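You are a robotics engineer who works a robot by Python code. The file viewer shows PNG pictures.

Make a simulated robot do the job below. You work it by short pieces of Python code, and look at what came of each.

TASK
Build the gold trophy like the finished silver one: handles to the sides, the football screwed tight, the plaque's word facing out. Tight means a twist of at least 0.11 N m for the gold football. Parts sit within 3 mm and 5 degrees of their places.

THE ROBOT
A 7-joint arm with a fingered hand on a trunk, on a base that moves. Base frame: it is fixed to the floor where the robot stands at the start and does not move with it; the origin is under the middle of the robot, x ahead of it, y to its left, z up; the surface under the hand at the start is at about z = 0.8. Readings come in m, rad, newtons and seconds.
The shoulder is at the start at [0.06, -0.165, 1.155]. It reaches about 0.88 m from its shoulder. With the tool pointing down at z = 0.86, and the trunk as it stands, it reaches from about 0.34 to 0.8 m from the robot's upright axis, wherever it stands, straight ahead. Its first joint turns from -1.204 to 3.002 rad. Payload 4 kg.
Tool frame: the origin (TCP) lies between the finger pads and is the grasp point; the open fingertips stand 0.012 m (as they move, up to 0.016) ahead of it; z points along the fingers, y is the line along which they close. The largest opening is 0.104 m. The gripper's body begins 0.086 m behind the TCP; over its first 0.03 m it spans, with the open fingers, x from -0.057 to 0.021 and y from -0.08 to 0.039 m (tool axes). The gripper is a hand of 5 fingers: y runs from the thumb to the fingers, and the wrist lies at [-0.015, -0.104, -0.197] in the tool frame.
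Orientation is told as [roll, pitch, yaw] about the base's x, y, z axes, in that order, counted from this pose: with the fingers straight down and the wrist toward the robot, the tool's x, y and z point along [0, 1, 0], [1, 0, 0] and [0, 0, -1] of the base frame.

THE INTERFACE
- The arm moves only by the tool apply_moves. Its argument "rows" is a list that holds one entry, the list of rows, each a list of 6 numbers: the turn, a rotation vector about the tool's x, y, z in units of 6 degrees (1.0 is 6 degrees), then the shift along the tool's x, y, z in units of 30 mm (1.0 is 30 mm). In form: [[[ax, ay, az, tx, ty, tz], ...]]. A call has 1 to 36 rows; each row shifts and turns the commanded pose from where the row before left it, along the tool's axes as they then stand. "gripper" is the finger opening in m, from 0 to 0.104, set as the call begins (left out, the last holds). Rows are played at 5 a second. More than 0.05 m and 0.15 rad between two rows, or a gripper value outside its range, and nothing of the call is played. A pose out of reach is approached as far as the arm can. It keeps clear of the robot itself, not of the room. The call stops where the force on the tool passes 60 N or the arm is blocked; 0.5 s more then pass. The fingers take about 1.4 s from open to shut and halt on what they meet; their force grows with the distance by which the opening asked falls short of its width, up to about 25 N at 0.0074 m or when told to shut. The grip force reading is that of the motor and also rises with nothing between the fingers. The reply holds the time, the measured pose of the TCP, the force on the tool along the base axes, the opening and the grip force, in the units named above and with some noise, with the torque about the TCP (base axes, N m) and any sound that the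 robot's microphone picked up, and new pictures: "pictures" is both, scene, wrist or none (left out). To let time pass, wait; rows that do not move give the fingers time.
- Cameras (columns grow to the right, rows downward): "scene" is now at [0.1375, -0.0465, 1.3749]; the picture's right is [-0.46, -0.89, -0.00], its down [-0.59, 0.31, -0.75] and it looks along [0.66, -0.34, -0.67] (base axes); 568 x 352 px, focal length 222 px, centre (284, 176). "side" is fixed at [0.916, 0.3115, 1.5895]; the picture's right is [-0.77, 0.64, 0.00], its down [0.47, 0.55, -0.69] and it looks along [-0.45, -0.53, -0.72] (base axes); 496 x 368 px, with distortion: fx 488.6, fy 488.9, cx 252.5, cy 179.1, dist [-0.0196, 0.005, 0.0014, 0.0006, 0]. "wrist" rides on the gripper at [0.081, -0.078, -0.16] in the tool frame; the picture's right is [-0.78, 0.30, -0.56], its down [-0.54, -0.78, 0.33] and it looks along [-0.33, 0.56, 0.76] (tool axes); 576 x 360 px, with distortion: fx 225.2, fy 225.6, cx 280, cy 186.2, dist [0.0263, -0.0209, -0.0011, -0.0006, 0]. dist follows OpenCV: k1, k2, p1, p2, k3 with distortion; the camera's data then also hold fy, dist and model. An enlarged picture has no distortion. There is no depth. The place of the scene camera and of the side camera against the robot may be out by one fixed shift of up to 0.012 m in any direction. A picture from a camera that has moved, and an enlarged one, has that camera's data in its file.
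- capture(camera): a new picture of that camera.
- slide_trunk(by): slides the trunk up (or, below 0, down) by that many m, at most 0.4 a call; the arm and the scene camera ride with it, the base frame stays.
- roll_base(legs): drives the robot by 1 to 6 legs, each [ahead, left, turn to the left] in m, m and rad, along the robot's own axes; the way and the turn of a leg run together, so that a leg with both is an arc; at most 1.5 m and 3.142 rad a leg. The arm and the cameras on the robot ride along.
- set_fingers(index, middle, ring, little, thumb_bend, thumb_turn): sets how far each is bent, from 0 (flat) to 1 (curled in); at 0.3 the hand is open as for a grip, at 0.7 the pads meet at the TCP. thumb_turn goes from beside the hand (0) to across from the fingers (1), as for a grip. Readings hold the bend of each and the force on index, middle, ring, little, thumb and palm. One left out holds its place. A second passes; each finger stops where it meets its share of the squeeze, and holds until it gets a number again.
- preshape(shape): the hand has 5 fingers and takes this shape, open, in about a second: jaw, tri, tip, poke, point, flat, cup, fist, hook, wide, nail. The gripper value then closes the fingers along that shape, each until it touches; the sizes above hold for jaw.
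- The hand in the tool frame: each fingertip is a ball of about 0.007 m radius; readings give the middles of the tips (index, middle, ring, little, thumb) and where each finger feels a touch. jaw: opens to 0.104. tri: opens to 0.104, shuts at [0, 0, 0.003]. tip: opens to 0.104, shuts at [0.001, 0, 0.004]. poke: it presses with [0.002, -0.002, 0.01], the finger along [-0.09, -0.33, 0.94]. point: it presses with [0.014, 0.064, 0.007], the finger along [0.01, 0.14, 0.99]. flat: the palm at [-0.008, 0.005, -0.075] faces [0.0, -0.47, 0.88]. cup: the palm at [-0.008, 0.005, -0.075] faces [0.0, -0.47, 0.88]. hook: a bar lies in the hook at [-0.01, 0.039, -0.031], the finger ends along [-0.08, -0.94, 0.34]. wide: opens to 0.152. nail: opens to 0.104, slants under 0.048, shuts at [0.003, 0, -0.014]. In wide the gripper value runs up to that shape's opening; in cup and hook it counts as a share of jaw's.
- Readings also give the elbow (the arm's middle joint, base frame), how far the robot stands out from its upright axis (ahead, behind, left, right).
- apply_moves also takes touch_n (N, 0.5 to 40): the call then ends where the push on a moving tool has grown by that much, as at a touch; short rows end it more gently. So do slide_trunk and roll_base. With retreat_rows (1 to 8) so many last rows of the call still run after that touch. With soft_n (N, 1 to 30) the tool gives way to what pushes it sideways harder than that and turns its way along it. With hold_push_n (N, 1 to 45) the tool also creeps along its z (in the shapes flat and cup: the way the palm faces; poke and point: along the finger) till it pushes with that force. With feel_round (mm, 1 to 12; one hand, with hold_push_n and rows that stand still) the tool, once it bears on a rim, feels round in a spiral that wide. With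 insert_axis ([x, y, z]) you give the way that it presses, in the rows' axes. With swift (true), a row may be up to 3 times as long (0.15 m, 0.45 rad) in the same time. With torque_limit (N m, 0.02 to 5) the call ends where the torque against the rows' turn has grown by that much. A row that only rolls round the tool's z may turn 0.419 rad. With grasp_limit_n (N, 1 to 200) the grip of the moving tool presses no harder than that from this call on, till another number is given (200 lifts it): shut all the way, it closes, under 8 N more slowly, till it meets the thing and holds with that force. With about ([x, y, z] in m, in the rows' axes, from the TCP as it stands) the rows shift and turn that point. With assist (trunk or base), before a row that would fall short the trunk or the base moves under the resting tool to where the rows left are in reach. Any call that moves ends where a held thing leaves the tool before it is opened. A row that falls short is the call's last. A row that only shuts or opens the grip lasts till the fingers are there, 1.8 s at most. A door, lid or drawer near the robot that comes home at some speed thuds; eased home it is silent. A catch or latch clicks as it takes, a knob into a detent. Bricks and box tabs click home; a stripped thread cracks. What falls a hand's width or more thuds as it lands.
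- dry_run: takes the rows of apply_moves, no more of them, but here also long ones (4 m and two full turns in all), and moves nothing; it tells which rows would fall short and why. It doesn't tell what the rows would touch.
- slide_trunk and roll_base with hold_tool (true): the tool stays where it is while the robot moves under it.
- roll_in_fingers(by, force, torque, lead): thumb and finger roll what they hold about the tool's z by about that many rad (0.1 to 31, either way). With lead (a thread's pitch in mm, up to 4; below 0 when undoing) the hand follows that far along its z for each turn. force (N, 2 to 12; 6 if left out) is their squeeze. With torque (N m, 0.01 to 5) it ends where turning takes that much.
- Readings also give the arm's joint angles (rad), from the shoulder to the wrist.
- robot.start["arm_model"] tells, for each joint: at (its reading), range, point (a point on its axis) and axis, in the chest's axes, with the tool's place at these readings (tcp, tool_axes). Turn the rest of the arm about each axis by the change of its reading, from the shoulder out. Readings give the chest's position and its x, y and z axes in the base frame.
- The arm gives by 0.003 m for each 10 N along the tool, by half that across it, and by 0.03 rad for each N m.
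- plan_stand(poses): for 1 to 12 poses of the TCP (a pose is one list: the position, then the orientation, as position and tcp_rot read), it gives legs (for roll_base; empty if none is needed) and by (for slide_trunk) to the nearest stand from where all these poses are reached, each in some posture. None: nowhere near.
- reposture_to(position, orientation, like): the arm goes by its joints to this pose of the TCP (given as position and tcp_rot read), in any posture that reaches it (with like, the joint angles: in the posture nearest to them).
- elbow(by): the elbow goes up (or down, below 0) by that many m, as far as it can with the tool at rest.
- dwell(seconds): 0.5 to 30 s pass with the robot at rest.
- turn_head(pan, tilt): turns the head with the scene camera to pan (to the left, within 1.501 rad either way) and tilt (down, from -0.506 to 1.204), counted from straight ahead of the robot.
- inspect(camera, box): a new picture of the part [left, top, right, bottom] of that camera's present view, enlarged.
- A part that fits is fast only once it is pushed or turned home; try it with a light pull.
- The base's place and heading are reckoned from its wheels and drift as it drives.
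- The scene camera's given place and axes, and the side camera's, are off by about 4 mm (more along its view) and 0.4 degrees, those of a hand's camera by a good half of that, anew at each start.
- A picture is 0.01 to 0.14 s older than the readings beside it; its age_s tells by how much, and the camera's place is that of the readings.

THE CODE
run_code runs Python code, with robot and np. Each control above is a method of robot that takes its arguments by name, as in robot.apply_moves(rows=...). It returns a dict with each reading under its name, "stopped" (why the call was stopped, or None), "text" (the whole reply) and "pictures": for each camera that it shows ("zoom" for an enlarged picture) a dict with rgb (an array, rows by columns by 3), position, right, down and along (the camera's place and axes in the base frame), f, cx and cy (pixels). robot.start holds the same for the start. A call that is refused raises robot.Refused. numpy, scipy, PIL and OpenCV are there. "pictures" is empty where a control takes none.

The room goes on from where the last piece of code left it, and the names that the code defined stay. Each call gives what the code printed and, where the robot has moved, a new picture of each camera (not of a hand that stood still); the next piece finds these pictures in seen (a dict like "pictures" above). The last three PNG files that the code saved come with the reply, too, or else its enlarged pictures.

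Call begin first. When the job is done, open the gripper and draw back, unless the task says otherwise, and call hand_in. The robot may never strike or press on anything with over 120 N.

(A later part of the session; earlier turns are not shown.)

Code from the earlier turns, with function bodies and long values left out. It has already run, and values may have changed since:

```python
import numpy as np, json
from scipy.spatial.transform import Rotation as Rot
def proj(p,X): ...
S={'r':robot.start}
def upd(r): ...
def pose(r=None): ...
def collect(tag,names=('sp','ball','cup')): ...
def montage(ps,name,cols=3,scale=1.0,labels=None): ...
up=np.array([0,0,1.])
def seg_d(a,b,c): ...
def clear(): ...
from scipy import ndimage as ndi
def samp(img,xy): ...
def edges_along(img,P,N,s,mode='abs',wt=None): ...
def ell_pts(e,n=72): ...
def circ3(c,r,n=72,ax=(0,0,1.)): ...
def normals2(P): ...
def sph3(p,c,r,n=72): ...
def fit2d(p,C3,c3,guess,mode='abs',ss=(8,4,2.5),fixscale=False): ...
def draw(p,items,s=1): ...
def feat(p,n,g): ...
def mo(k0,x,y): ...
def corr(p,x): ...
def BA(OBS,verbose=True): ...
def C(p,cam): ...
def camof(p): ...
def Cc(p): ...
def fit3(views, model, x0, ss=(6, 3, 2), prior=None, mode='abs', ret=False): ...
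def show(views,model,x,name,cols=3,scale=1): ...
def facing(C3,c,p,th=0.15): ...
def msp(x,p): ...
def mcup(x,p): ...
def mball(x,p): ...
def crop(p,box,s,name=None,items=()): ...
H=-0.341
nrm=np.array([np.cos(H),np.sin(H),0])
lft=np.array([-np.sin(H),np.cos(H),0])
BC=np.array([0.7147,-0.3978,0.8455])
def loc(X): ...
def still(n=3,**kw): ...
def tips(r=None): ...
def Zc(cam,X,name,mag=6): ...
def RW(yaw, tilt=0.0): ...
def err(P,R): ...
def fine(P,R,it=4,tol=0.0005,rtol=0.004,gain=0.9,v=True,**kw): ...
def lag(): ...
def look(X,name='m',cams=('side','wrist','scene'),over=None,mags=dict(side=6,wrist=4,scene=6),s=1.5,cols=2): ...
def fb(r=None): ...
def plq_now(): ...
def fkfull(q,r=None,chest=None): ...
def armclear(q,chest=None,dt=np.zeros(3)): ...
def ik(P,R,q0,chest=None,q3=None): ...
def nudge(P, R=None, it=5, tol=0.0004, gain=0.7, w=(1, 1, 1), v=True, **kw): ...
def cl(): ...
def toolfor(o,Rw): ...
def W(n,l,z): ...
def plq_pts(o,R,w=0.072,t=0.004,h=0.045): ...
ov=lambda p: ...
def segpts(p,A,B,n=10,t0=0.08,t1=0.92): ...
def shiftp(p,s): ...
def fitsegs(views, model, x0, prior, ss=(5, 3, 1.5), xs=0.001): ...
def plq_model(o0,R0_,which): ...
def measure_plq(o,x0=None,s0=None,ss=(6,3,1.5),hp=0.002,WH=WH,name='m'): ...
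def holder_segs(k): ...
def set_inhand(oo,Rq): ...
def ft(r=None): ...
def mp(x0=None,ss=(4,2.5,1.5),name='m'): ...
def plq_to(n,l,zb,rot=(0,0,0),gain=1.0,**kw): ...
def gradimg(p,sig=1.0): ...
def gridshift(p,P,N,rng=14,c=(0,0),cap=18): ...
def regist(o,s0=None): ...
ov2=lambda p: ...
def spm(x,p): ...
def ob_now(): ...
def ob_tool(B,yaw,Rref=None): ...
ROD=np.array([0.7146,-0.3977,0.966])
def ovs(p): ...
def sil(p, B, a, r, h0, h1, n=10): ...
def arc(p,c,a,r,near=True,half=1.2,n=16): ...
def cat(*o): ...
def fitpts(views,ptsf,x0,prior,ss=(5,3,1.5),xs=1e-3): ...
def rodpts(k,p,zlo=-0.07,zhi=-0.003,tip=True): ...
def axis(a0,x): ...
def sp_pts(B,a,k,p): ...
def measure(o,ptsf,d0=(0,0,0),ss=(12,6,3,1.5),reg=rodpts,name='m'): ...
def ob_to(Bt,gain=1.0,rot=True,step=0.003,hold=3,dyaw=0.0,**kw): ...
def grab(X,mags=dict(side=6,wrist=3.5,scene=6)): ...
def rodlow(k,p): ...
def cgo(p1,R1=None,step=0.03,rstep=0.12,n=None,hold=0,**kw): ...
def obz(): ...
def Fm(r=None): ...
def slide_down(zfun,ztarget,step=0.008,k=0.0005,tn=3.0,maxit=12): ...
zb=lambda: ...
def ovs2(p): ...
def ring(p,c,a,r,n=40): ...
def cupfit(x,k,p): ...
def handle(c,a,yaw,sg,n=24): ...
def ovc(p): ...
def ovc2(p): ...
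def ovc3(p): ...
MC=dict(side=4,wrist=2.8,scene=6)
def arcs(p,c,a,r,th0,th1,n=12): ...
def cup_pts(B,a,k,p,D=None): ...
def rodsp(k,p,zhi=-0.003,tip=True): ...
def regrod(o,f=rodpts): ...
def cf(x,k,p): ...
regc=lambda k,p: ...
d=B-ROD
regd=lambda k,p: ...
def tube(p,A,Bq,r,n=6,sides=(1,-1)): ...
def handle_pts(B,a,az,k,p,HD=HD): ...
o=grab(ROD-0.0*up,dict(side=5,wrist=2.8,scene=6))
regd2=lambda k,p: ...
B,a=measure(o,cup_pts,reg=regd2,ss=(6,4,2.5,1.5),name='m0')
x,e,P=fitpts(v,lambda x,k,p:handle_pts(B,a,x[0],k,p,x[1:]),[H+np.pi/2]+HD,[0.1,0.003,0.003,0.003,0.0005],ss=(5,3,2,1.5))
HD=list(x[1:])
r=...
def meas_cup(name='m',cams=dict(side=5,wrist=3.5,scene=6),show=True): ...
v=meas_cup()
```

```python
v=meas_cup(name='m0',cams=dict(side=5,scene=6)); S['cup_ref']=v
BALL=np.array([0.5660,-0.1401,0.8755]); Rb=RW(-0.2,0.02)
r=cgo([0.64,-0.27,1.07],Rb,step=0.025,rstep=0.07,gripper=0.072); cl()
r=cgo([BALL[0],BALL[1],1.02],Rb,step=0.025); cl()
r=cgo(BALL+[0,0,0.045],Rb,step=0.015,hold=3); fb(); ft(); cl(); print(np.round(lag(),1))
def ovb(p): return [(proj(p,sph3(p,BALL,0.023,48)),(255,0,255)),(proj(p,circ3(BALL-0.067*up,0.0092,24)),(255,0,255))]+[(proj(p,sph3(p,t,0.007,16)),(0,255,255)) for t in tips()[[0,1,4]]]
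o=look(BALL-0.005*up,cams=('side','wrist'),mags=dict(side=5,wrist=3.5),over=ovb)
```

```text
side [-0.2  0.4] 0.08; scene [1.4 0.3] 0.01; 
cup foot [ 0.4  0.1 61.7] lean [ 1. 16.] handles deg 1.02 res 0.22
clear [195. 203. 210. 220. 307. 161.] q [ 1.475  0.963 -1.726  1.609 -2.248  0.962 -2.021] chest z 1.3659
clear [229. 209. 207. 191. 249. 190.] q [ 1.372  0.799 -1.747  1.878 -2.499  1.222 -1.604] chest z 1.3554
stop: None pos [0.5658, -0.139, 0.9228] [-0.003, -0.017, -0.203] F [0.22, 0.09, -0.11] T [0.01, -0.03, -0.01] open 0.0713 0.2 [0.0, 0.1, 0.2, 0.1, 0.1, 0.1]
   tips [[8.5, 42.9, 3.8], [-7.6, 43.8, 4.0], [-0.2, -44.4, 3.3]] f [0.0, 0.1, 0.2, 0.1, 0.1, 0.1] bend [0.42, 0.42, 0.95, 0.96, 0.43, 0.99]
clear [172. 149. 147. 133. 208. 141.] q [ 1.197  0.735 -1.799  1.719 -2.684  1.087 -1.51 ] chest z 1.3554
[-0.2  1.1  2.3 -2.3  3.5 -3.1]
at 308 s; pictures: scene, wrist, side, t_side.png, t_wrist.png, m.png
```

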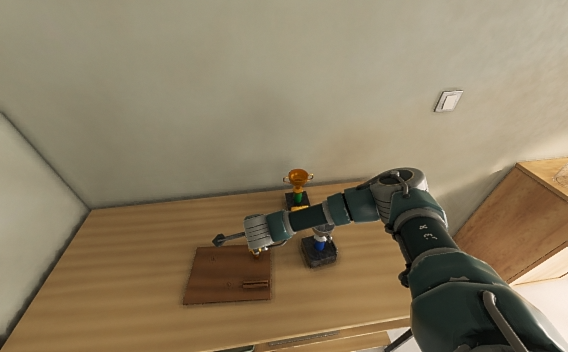

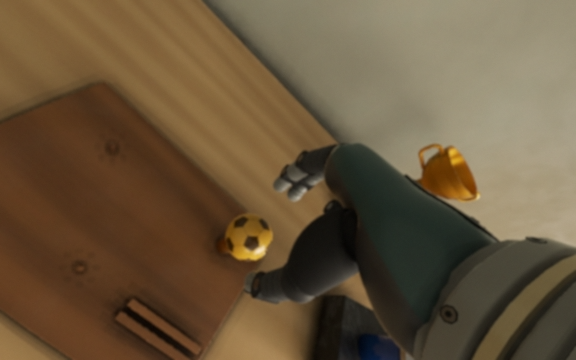

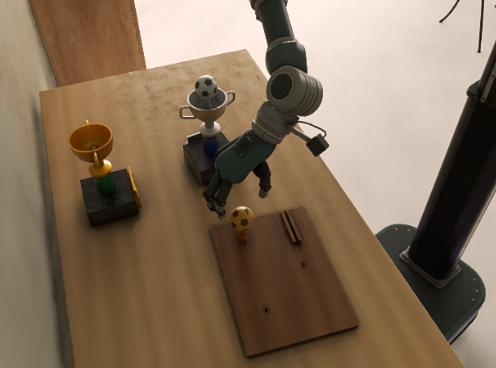

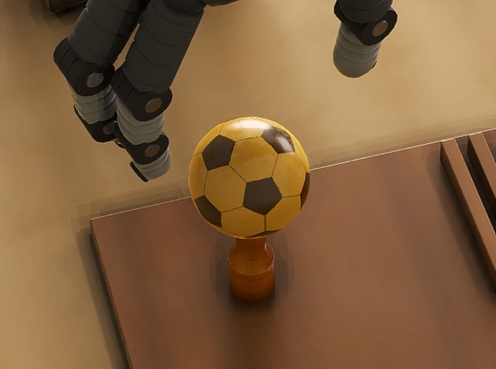

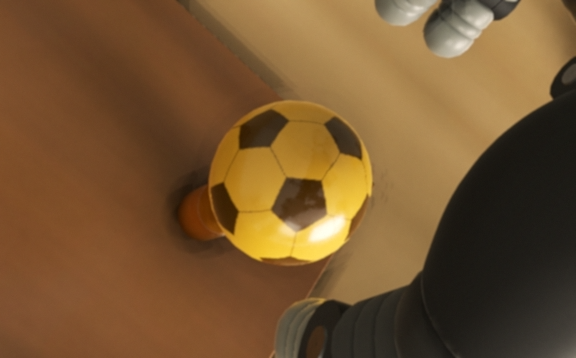

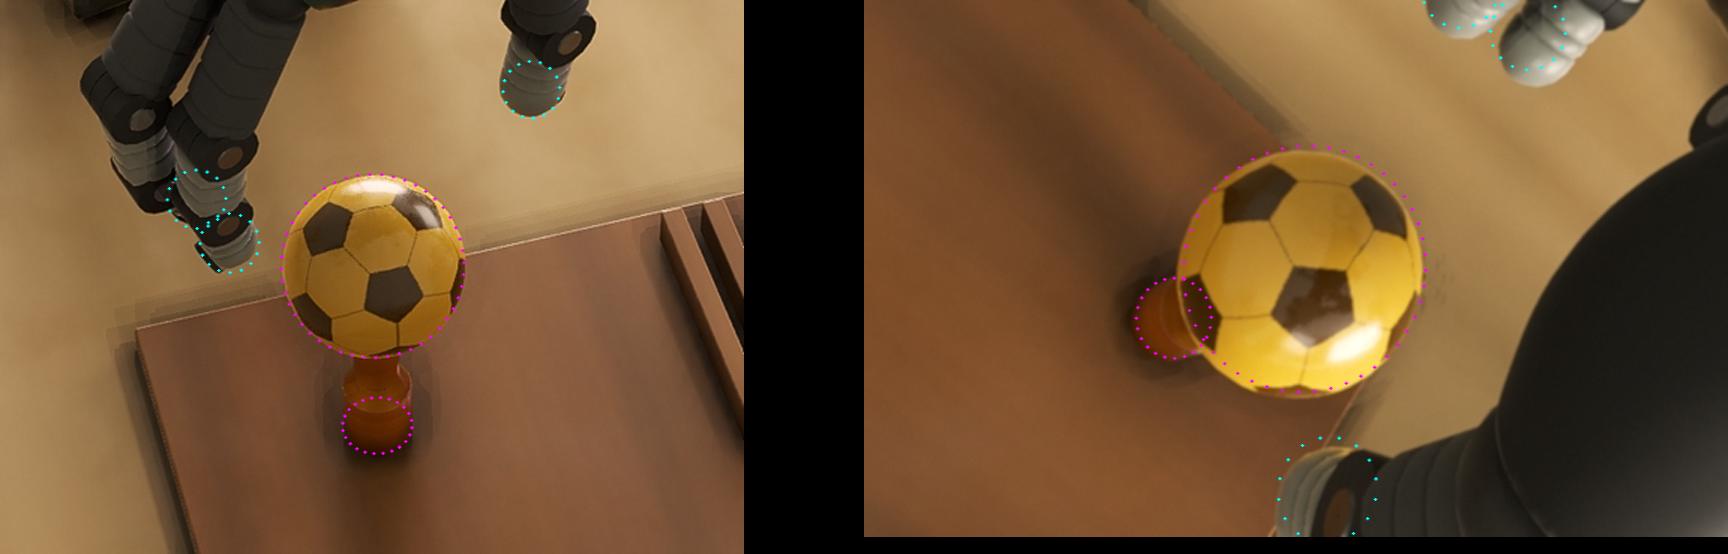

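```python
G=BALL+[0,0,0.0030]+0.0003*Rb[:,1]
r=cgo(G-[0,0.0008,0.0015],Rb,step=0.004,hold=3,touch_n=3); fb(); print('err',np.round((pose()[0]-G)*1000,1)); cl()
e=G-pose()[0]
if np.linalg.norm(e)>0.0013:
    r=cgo(S['cp']+0.8*e,step=0.001,hold=3); print('err',np.round((pose()[0]-G)*1000,1))
r=still(3,gripper=0.054); ft()
r=still(8,gripper=0.0,grasp_limit_n=7.9); fb(); ft(); print(r.get('touch'))
r=upd(robot.dwell(seconds=1)); fb(); ft()
o=look(BALL-0.015*up,cams=('side','wrist'),mags=dict(side=5,wrist=3.5),over=ovb)
```

```text
stop: None pos [0.5685, -0.1404, 0.877] [-0.003, -0.017, -0.201] F [0.16, 0.33, -0.05] T [-0.02, 0.0, 0.01] open 0.0713 0.1 [0.0, 0.0, 0.0, 0.1, 0.0, 0.0]
err [ 2.2 -0.2 -1.5]
clear [150. 128. 124. 109. 189. 131.] q [ 1.129  0.681 -1.829  1.599 -2.751  1.007 -1.463] chest z 1.3593
err [-0.1 -0.8 -0.2]
   tips [[8.6, 33.8, 3.6], [-8.7, 34.0, 3.8], [-0.3, -34.6, 3.8]] f [0.0, 0.1, 0.0, 0.1, 0.0, 0.0] bend [0.49, 0.5, 0.95, 0.96, 0.5, 1.0]
stop: None pos [0.5657, -0.1408, 0.8782] [-0.005, -0.017, -0.203] F [-0.07, 0.12, -0.03] T [0.02, -0.02, 0.06] open 0.0404 8.0 [3.7, 3.2, 0.0, 0.0, 6.9, 0.0]
   tips [[8.4, 26.9, 4.5], [-8.7, 26.0, 3.6], [-0.1, -27.6, 3.0]] f [3.7, 3.2, 0.0, 0.0, 6.9, 0.0] bend [0.54, 0.56, 1.0, 1.0, 0.54, 1.0]
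[[0.0083, 0.0218, 0.0035], [-0.0069, 0.0215, 0.0037], None, None, [0.0005, -0.0231, 0.003]]
stop: None pos [0.5657, -0.1409, 0.8784] [-0.003, -0.017, -0.203] F [-0.33, 0.19, -0.09] T [0.01, -0.02, 0.03] open 0.0394 7.9 [3.8, 3.2, 0.1, 0.0, 7.0, 0.0]
   tips [[8.4, 26.9, 4.5], [-8.7, 26.0, 3.6], [-0.1, -27.6, 3.0]] f [3.8, 3.2, 0.1, 0.0, 7.0, 0.0] bend [0.54, 0.56, 1.0, 1.0, 0.55, 1.0]
at 317 s; pictures: scene, wrist, side, t_side.png, t_wrist.png, m.png
```

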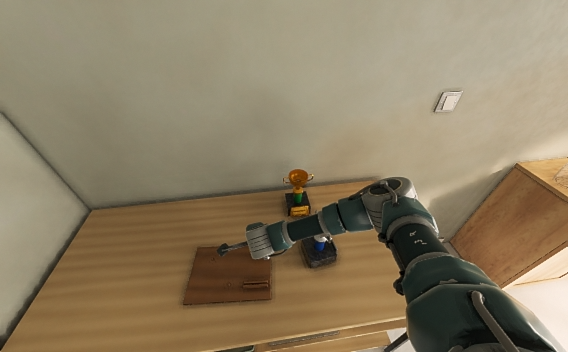

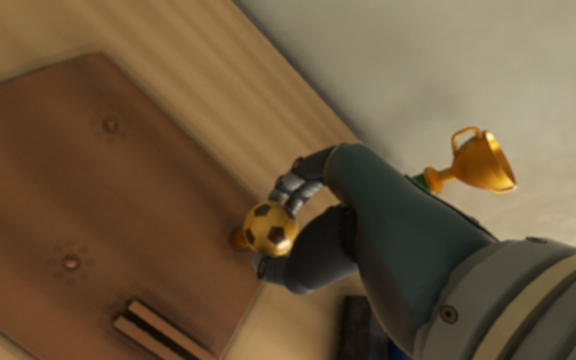

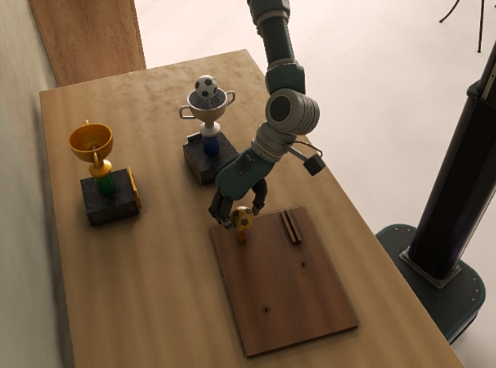

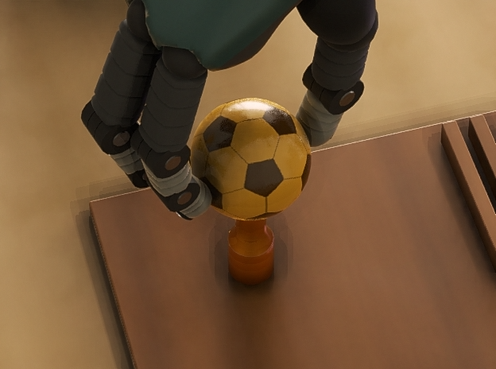

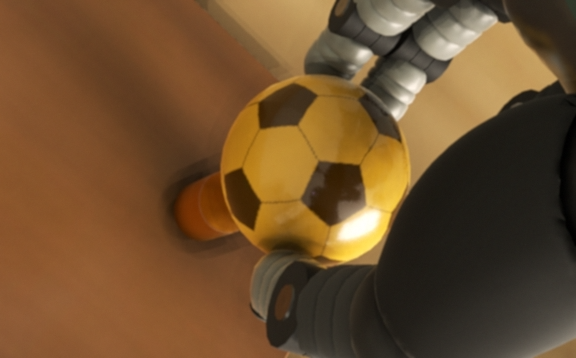

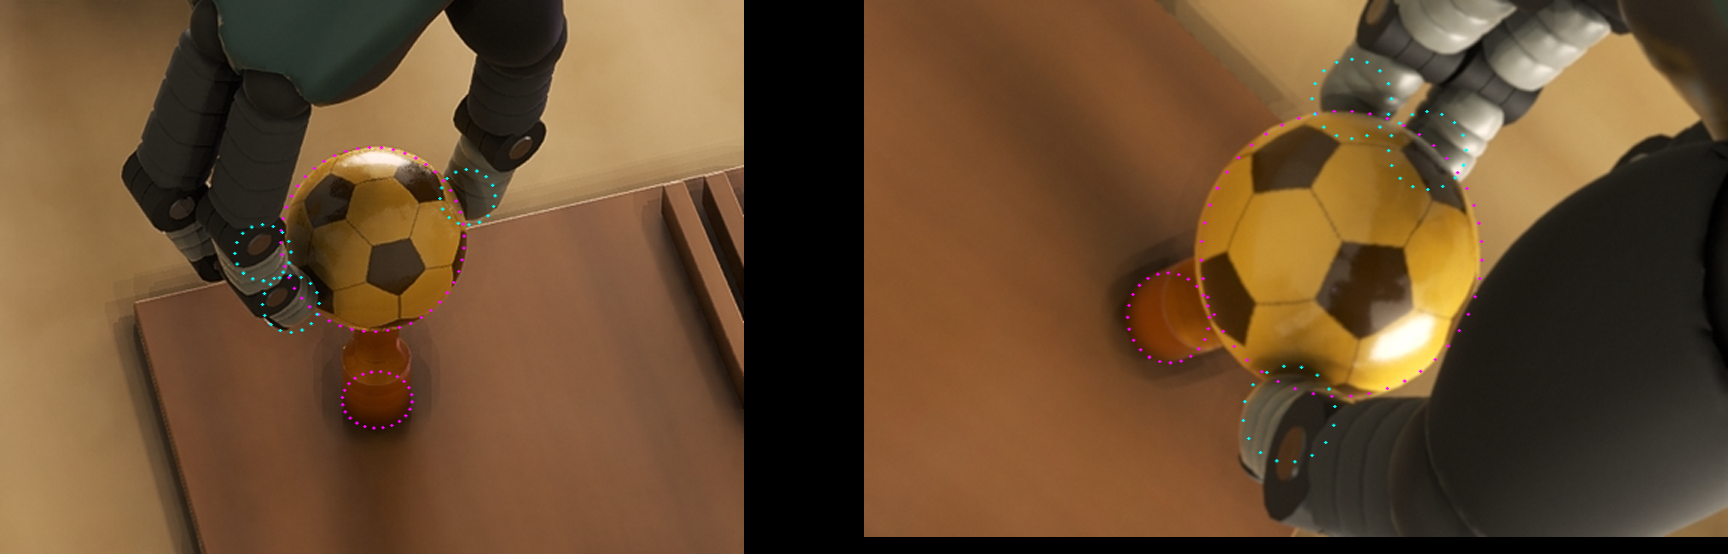

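```python
pg,Rg=pose(); BH=0.067
S['ob_t']=Rg.T@(BALL-BH*up-pg); S['ob_a']=Rg.T@up
r=cgo(S['cp']+0.008*up,step=0.002,hold=3); fb(); ft()
if not r['stopped']: r=cgo(S['cp']+0.02*up,step=0.003,hold=2); fb(); ft()
o=look(pose()[0]-0.03*up,cams=('side','wrist'),mags=dict(side=5,wrist=3.5),name='m0')
if not r['stopped']: r=cgo([S['cp'][0],S['cp'][1],1.10],step=0.018); fb()
if not r['stopped']:
    P,R=ob_tool(ROD+0.06*up,-0.1); r=cgo(P,R,step=0.016,rstep=0.05,hold=1); fb(); cl()
if not r['stopped']:
    P,R=ob_tool(ROD+0.035*up,-0.1); r=cgo(P,R,step=0.005,hold=3); fb(); ft(); print(np.round(lag(),1))
def ovb2(p):
    B,a=ob_now(); return [(proj(p,sph3(p,B+BH*a,0.023,48)),(255,0,255)),(proj(p,circ3(B,0.0092,24,a)),(0,255,255)),(proj(p,circ3(ROD,0.003,12)),(255,0,0))]
MB=dict(side=4.5,wrist=3,scene=6)
o=look(ROD+0.05*up,mags=MB,over=ovb2)
```

```text
stop: None pos [0.5658, -0.1414, 0.8873] [-0.003, -0.017, -0.203] F [0.0, 0.02, -0.23] T [0.04, 0.03, -0.02] open 0.0394 7.9 [4.0, 3.2, 0.0, 0.1, 7.0, 0.0]
   tips [[8.4, 26.9, 4.5], [-8.7, 26.0, 3.6], [-0.1, -27.6, 3.0]] f [4.0, 3.2, 0.0, 0.1, 7.0, 0.0] bend [0.54, 0.56, 1.0, 1.0, 0.55, 1.0]
stop: None pos [0.5659, -0.1408, 0.9083] [-0.003, -0.017, -0.201] F [-0.47, -0.46, -0.66] T [-0.03, 0.02, 0.01] open 0.0395 8.2 [4.0, 3.2, 0.0, 0.0, 7.1, 0.0]
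   tips [[8.4, 26.9, 4.5], [-8.7, 26.0, 3.6], [-0.1, -27.6, 3.0]] f [4.0, 3.2, 0.0, 0.0, 7.1, 0.0] bend [0.54, 0.56, 1.0, 1.0, 0.55, 1.0]
stop: None pos [0.5691, -0.1389, 1.1006] [-0.003, -0.017, -0.203] F [-0.2, -0.6, -0.3] T [-0.01, 0.01, 0.01] open 0.0395 8.3 [3.9, 3.4, 0.1, 0.1, 7.1, 0.0]
stop: None pos [0.7155, -0.3987, 1.0999] [-0.005, -0.017, -0.111] F [0.3, -0.5, -0.5] T [0.0, 0.02, -0.01] open 0.0395 8.2 [4.0, 3.2, 0.0, 0.0, 7.0, 0.0]
clear [235. 232. 236. 229. 288. 219.] q [ 1.484  0.904 -1.599  1.042 -1.785  0.82  -2.801] chest z 1.3533
stop: None pos [0.7144, -0.3986, 1.0717] [-0.003, -0.014, -0.104] F [0.06, -0.1, -0.31] T [0.01, -0.03, 0.04] open 0.0395 7.9 [4.0, 3.2, 0.0, 0.0, 6.9, 0.1]
   tips [[8.4, 26.9, 4.5], [-8.7, 26.0, 3.6], [-0.1, -27.6, 3.0]] f [4.0, 3.2, 0.0, 0.0, 6.9, 0.1] bend [0.54, 0.56, 1.0, 1.0, 0.55, 1.0]
[ 0.  -0.1  0.8  0.3  3.  -4. ]
at 330 s; pictures: scene, wrist, side, t_wrist.png, t_scene.png, m.png
```

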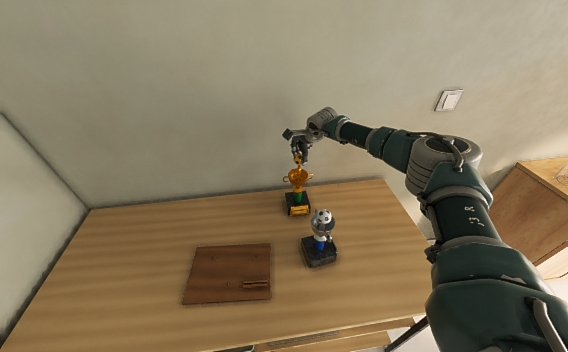

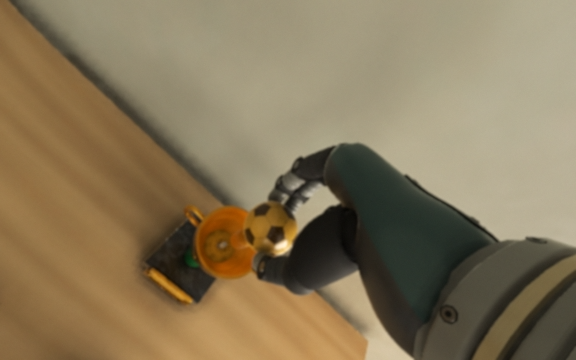

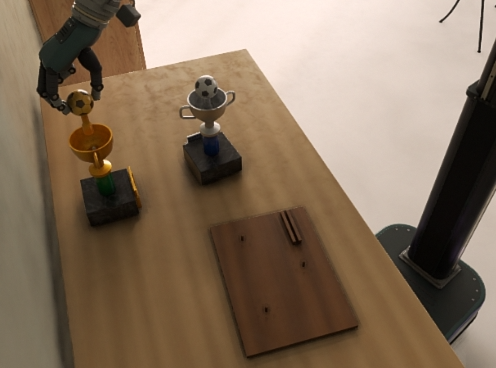

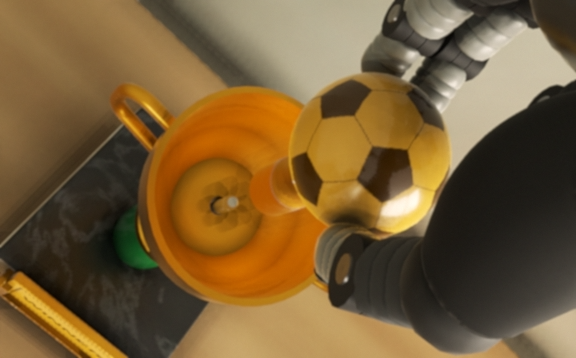

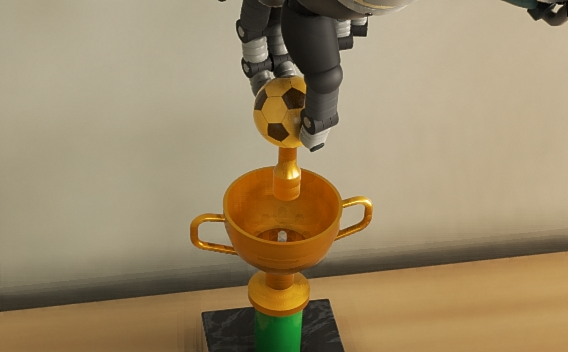

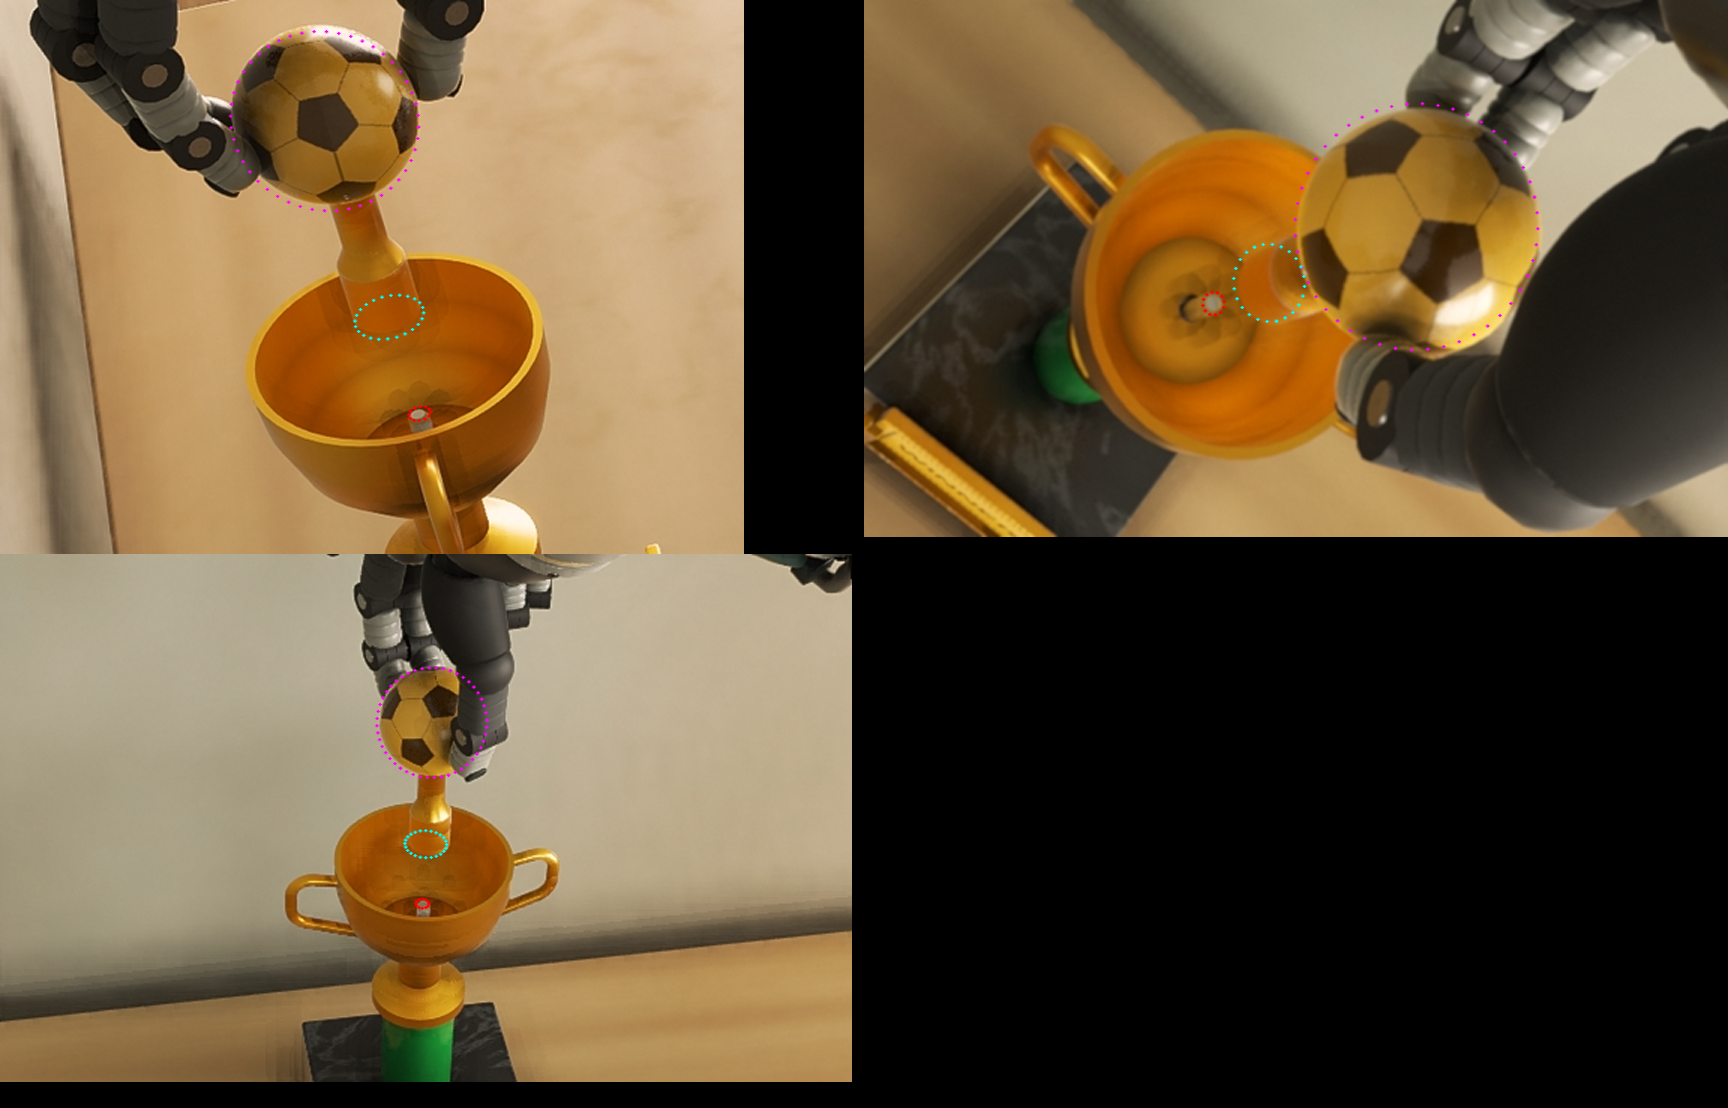

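```python
r=cgo(S['cp']+0.024*up,step=0.006,hold=3); fb()
def tipshift(p,k):
    c0=proj(p,ROD); im=p['rgb'].astype(float); b=im[...,2]/(im[...,0]+10)*np.clip(im[...,2]/110,0,1); b=ndi.gaussian_filter(b,1.2)
    u,v=int(c0[0]),int(c0[1]); w=12; sub=b[v-w:v+w+1,u-w:u+w+1]; j,i=np.unravel_index(sub.argmax(),sub.shape)
    return np.array([u-w+i,v-w+j])-c0
def regtip(o,f=None):
    out={};Ps={}
    for k,p in o.items():
        def f(k,p):
            if k=='wrist': return ring(p,ROD,up,0.0023,16)
            return cat(sil(p,ROD,up,0.003,-0.0065 if k=='side' else -0.009,-0.0015,6),arc(p,ROD,up,0.0023,near=False,half=0.9,n=8))
        s=tipshift(p,k) if k=='wrist' else np.array(dict(side=(-0.8,0.5),scene=(1.3,0.3))[k])
        x,e,P=fitpts({k:p},lambda x,k,p:f(k,shiftp(p,x)),s,[10,10] if k=='wrist' else [2,1],ss=(2,1.5),xs=1); out[k]=shiftp(p,x); Ps[k]=P[k]; print(k,np.round(x,1),round(e,2),end='; ')
    print(); return out,Ps
BD=dict(BH=0.067,rb=0.023,rs=0.009,rn=0.006)
def sphp(p,c,r,n=48):
    P=proj(p,sph3(p,c,r,n)); return P,normals2(P)
def ball_pts(B,a,k,p,D=None,low=True):
    D=D or BD; o=[sphp(p,B+D['BH']*a,D['rb'])]
    if k!='wrist':
        o+=[sil(p,B,a,D['rn'],0.027,0.036,6)]
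        if low: o+=[sil(p,B,a,D['rs'],0.001,0.016,10),arc(p,B,a,D['rs'],half=1.2,n=10)]
    elif low: o+=[arc(p,B,a,D['rs'],half=1.5,n=14),sil(p,B,a,D['rs'],0.001,0.014,5)]
    return cat(*o)
o=grab(ROD+0.055*up,dict(side=3.6,wrist=3.2,scene=6)); v,Ps=regtip(o); B0,a0=ob_now()
bf=lambda x,k,p:ball_pts(B0+x[:3],axis(a0,x[3:5]),k,p,dict(BH=x[5],rb=x[6],rs=x[7],rn=x[8]))
x,e,P=fitpts(v,bf,[0,0,0.001,0,0,0.067,0.023,0.009,0.006],[0.01]*3+[0.1]*2+[0.003,0.001,0.001,0.001],ss=(6,4,2.5,1.5)); print(x,e)
d=B0+x[:3]-ROD; a=axis(a0,x[3:5]); print(np.round(np.array([d@nrm,d@lft,d[2]])*1000,1),a@nrm,a@lft)
montage([draw(v[k],[(Ps[k],(255,0,255)),(P[k],(0,255,255))],1.5) for k in v],'m',cols=2)
```

```text
stop: None pos [0.716, -0.3996, 1.0953] [-0.003, -0.012, -0.104] F [-0.43, 0.21, -0.35] T [0.0, 0.0, 0.02] open 0.0395 7.5 [4.0, 3.2, 0.1, 0.0, 7.0, 0.1]
side [-1.   0.7] 0.05; wrist [0.7 0.5] 0.1; scene [1.  0.1] 0.06; 
[-0.0014 -0.0005  0.0013 -0.0183  0.0051  0.0672  0.0226  0.0088  0.0059] 0.18755505003384956
[ 0.4 -1.5 60.7] -0.013394081378693043 0.006292320947714141
at 332 s; pictures: scene, wrist, side, t_wrist.png, t_scene.png, m.png
```

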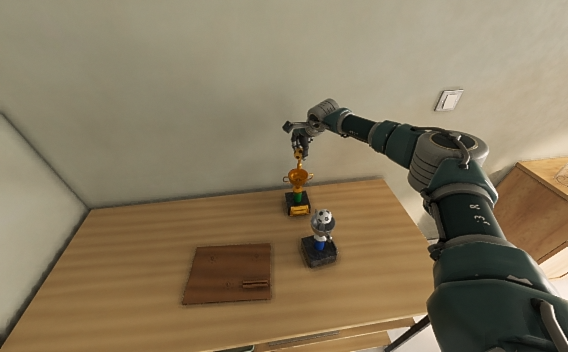

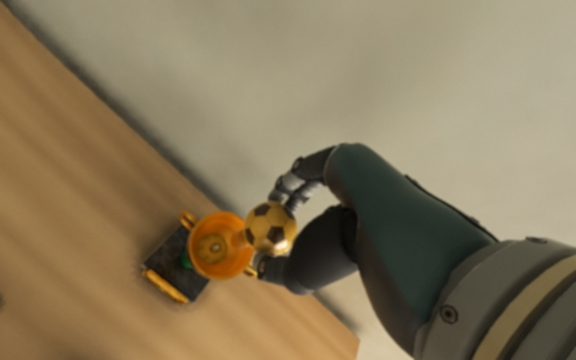

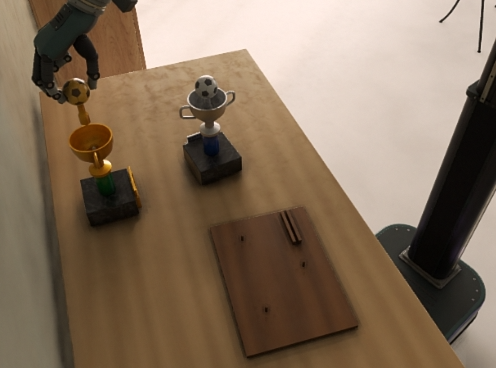

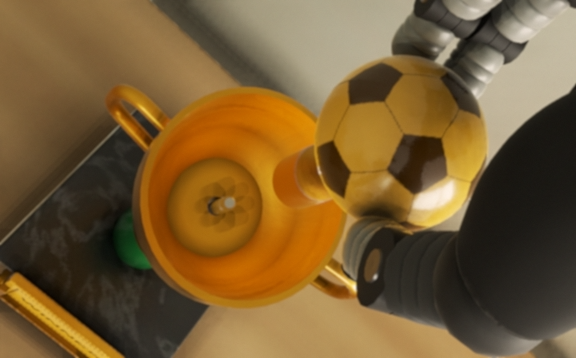

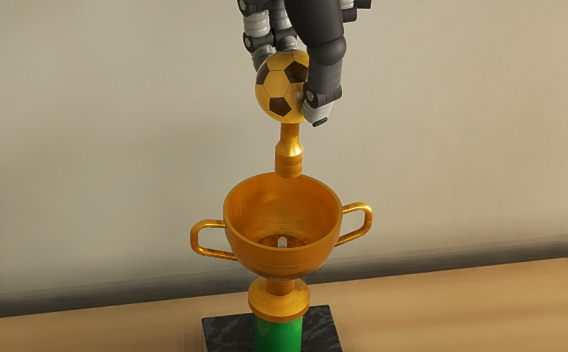

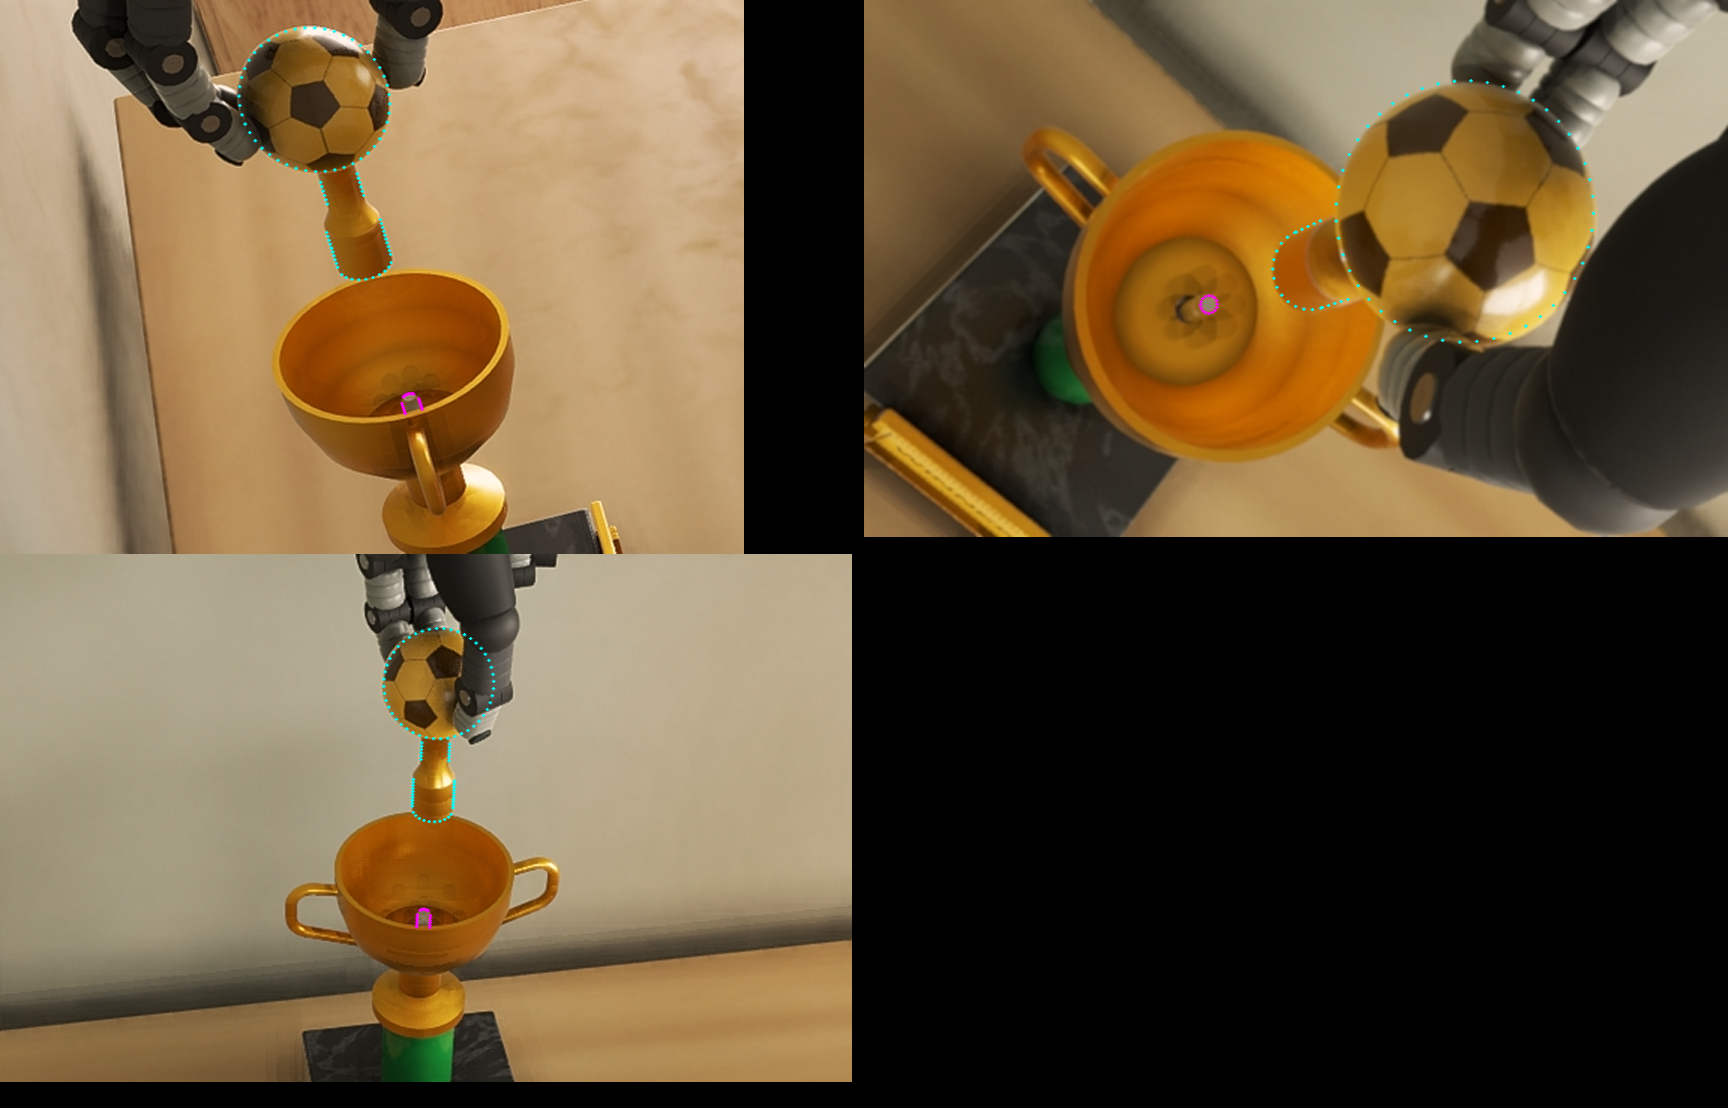

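```python
BD.update(BH=0.0672,rb=0.0227,rs=0.0089,rn=0.006); BH=0.0672
p,R=pose(); S['ob_t']=R.T@(B0+x[:3]-p); S['ob_a']=R.T@a
def rimpts(T,a,k,p):
    if k=='side': return cat(arcs(p,T,a,0.040,1.6,2.5,10),arcs(p,T,a,0.040,-2.5,-1.6,10),arcs(p,T,a,0.0376,-1.4,1.4,20))
    if k=='scene': return cat(arcs(p,T,a,0.040,1.5,2.5,10),arcs(p,T,a,0.040,-2.5,-1.5,10),arcs(p,T,a,0.0376,-1.2,1.2,16))
    return cat(arcs(p,T,a,0.0376,-1.5,1.3,20),arcs(p,T,a,0.040,-2.0,-1.3,8),arcs(p,T,a,0.040,0.8,1.4,6))
T0=BC+0.1455*up
xr,e,P=fitpts(v,lambda x,k,p:rimpts(T0+x[:3],up,k,p),[0,0,0],[0.003]*3,ss=(4,2.5,1.5)); RIM=T0+xr; print('rim',loc(RIM),e)
# per-view residual offset of the rim model, so that rim registration equals tip registration
OFF={}
for k in v:
    s,e,_=fitpts({k:v[k]},lambda x,k,p:rimpts(RIM,up,k,shiftp(p,x)),[0,0],[5,5],ss=(2.5,1.5),xs=1); OFF[k]=s/v[k]['f']; print(k,s,e)
def regrim(o,f=None):
    out={};Ps={}
    for k,p in o.items():
        f=lambda k,p:rimpts(RIM,up,k,p)
        s=gridshift(p,*f(k,p),rng=7,c=(-1,0)) if k=='wrist' else np.array(dict(side=(-0.8,0.5),scene=(1.3,0.3))[k])+OFF[k]*p['f']
        x,e,P=fitpts({k:p},lambda x,k,p:f(k,shiftp(p,x)),s,[10,10] if k=='wrist' else [2,2],ss=(2.5,1.5),xs=1); x=x-OFF[k]*p['f']; out[k]=shiftp(p,x); Ps[k]=P[k]; print(k,np.round(x,1),round(e,2),end='; ')
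    print(); return out,Ps
def measb(name='m',low=True,mags=dict(side=5,wrist=3.2,scene=6),upd_=True,B0=None,a0=None,pa=0.03):
    o=grab(W(0,0,160),mags); v,Ps=regrim(o)
    if B0 is None: B0,a0=ob_now()
    C0=B0+BH*a0
    def f(x,k,p):
        a=axis(a0,x[3:]); return ball_pts(C0+x[:3]-BH*a,a,k,p,low=low and k=='wrist' or low=='all')
    x,e,P=fitpts(v,f,np.zeros(5),[0.01]*3+[pa*0.3]*2,ss=(6,4,2.5,1.5)); a=axis(a0,x[3:]); B=C0+x[:3]-BH*a; d=B-ROD
    print('res',round(e,2),'stem end rel rod tip',np.round(np.array([d@nrm,d@lft,d[2]])*1000,1),'lean',np.round(np.array([a@nrm,a@lft])*1000),'ball centre',np.round(loc(B+BH*a),1))
    if upd_: p,R=pose(); S['ob_t']=R.T@(B-p); S['ob_a']=R.T@a
    montage([draw(v[k],[(Ps[k],(255,0,255)),(P[k],(0,255,255))],1.5) for k in v],name,cols=2); S['v']=v; return B,a
ob_to(ROD+0.005*up,step=0.004); B,a=measb(low='all')
```

```text
rim [ -0.0274   0.7532 146.8545] 0.022019567933909984
side [-0.1872 -0.0103] 0.019727643392857437
wrist [-0.0422  0.1527] 0.05096055049509385
scene [-0.1795 -0.0482] 0.008868646419590797
stop: None pos [0.7163, -0.3971, 1.0392] [0.006, -0.001, -0.104] F [-0.1, 0.17, -0.16] T [-0.02, 0.0, -0.02] open 0.0395 7.6 [4.0, 3.1, 0.0, 0.1, 7.0, 0.0]
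side [-1.2  1.2] 0.07; wrist [-5.2 -0.8] 0.04; scene [1. 0.] 0.05; 
res 0.24 stem end rel rod tip [-0.2  1.   4. ] lean [6. 8.] ball centre [  0.1   1.6 191.7]
at 336 s; pictures: scene, wrist, side, t_wrist.png, t_scene.png, m.png
```

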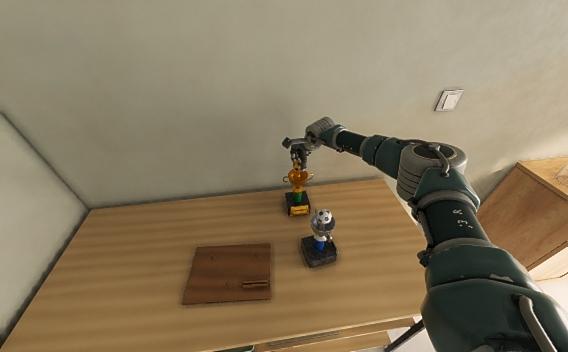

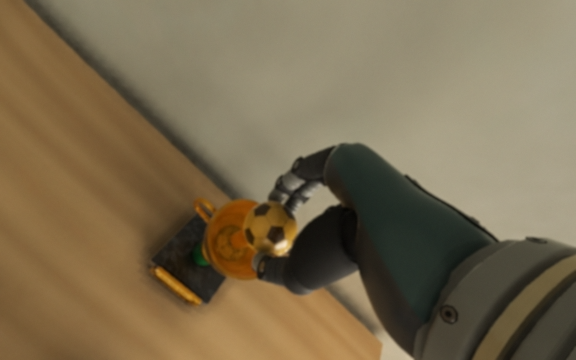

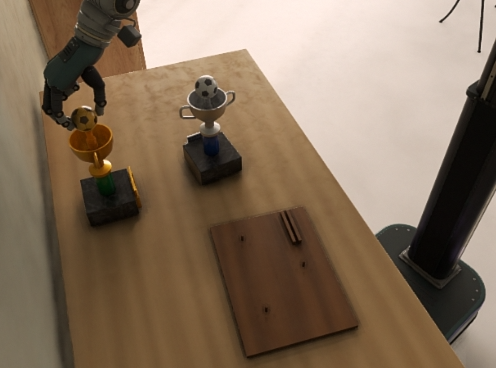

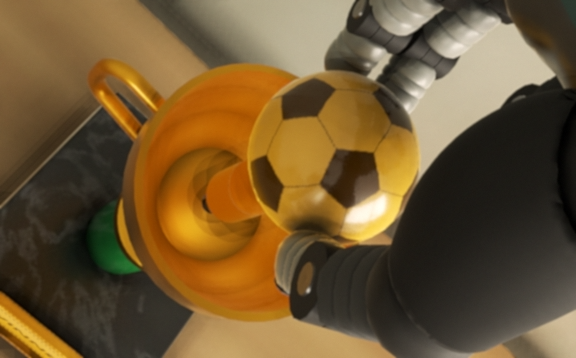

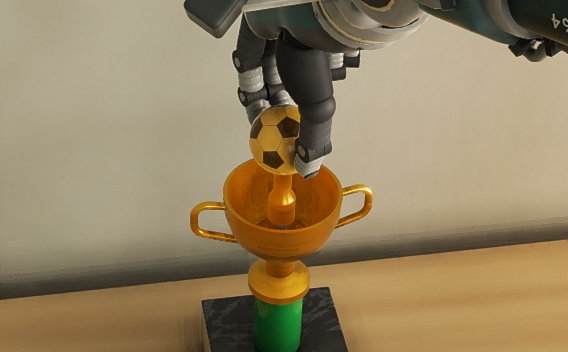

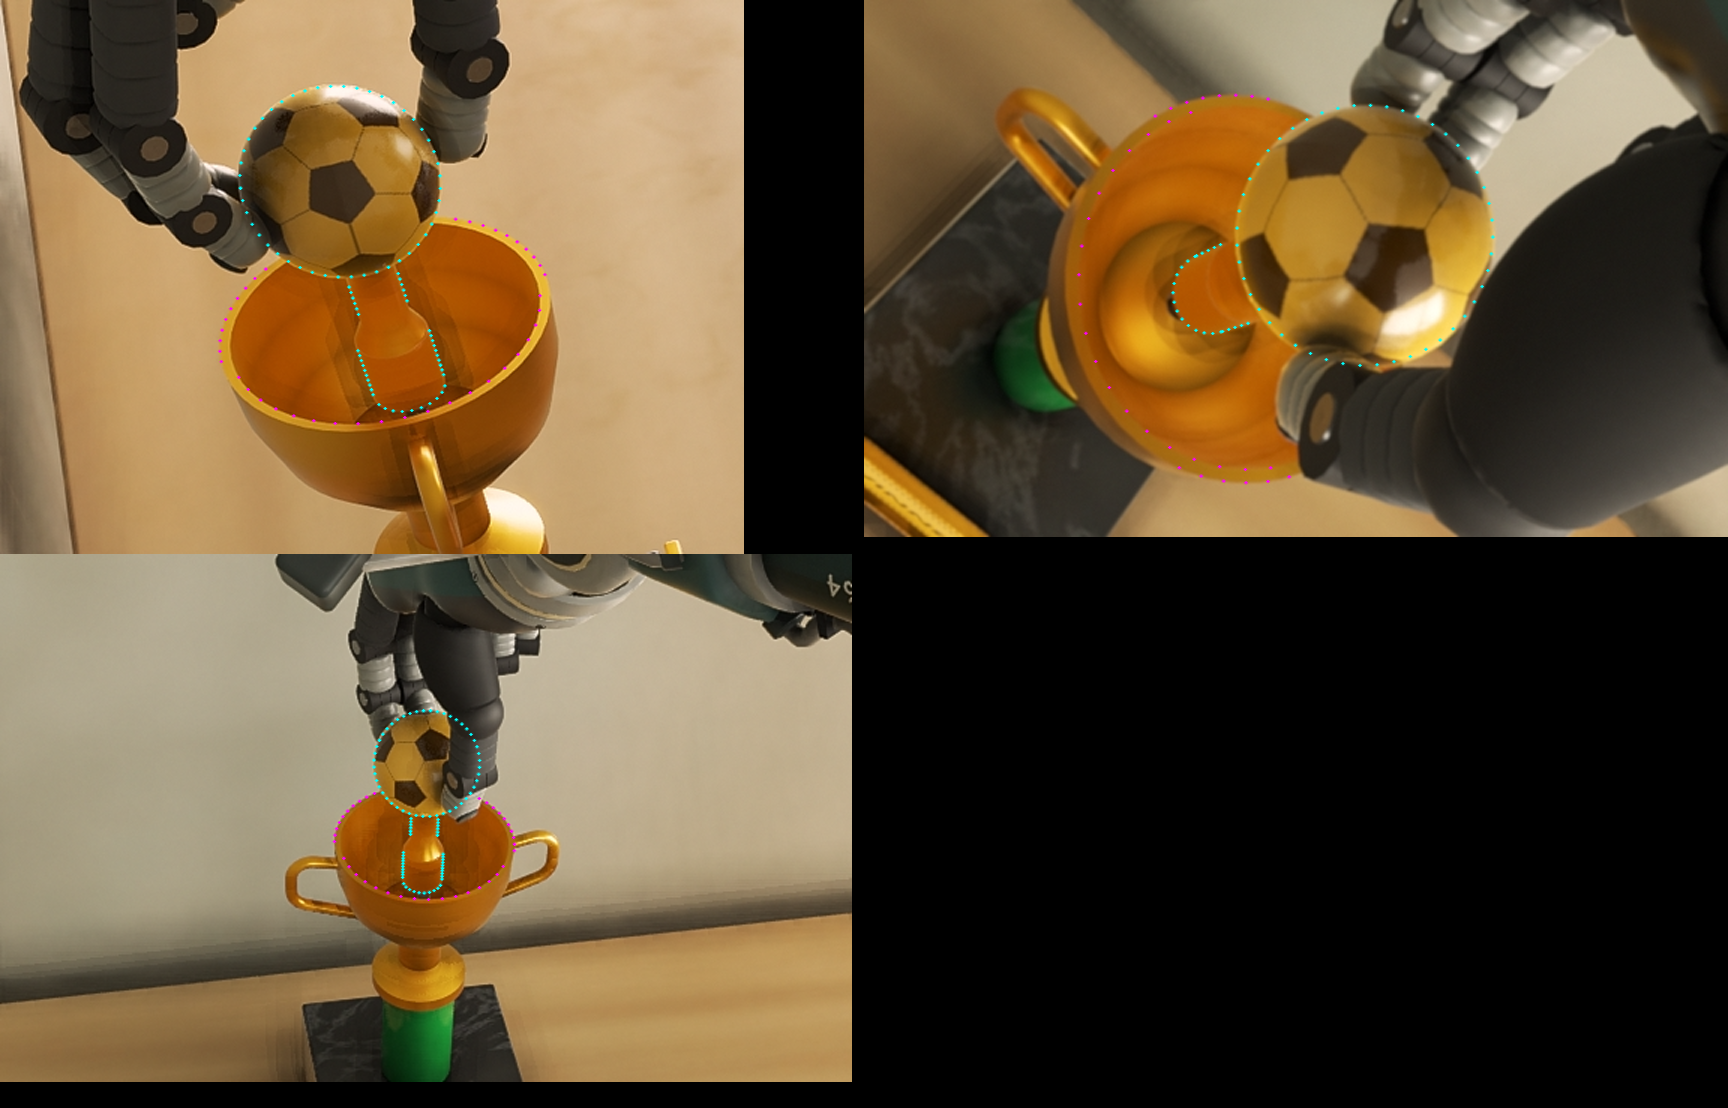

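```python
r=cgo(S['cp']-0.002*up-0.001*lft,step=0.001,hold=3,touch_n=2.5); fb(); B,a=measb(low='all',name='m0')
d=B-ROD
if np.hypot(d[0],d[1])<0.0014:
    r=cgo(S['cp']-0.014*up-0.5*np.array([d[0],d[1],0]),step=0.0008,hold=3,touch_n=2.0); r=upd(robot.dwell(seconds=0.8)); fb(); ft()
    B,a=measb(low='all')
```

```text
stop: None pos [0.7168, -0.3978, 1.0368] [0.006, -0.001, -0.104] F [0.16, -0.36, -0.11] T [0.01, -0.02, 0.01] open 0.0395 7.7 [4.0, 3.1, 0.0, 0.0, 6.9, 0.1]
side [-1.2  1.2] 0.07; wrist [-3.1 -1.2] 0.01; scene [0.9 0.2] 0.07; 
res 0.24 stem end rel rod tip [-0.9  0.8  2.4] lean [8. 6.] ball centre [ -0.5   1.2 190.1]
STOPPED: stopped in row 19: the force on the tool changed by as much as was asked; the commanded pose now lies on the row's line, as far along as the tool got
stop: None pos [0.7155, -0.3985, 1.0244] [0.006, -0.001, -0.104] F [0.07, -0.46, 0.73] T [0.02, 0.0, 0.0] open 0.0395 7.6 [4.1, 3.4, 0.1, 0.0, 7.2, 0.1]
   tips [[8.4, 26.9, 4.5], [-8.7, 26.0, 3.6], [-0.1, -27.6, 3.0]] f [4.1, 3.4, 0.1, 0.0, 7.2, 0.1] bend [0.54, 0.56, 1.0, 1.0, 0.55, 1.0]
side [-1.1  1.2] 0.08; wrist [-4.4 -4.1] 0.2; scene [1.  0.1] 0.05; 
res 0.22 stem end rel rod tip [ 0.   0.  -9.9] lean [-2.  7.] ball centre [ -0.3   0.6 177.8]
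at 342 s; pictures: scene, wrist, side, t_wrist.png, t_scene.png, m.png
```

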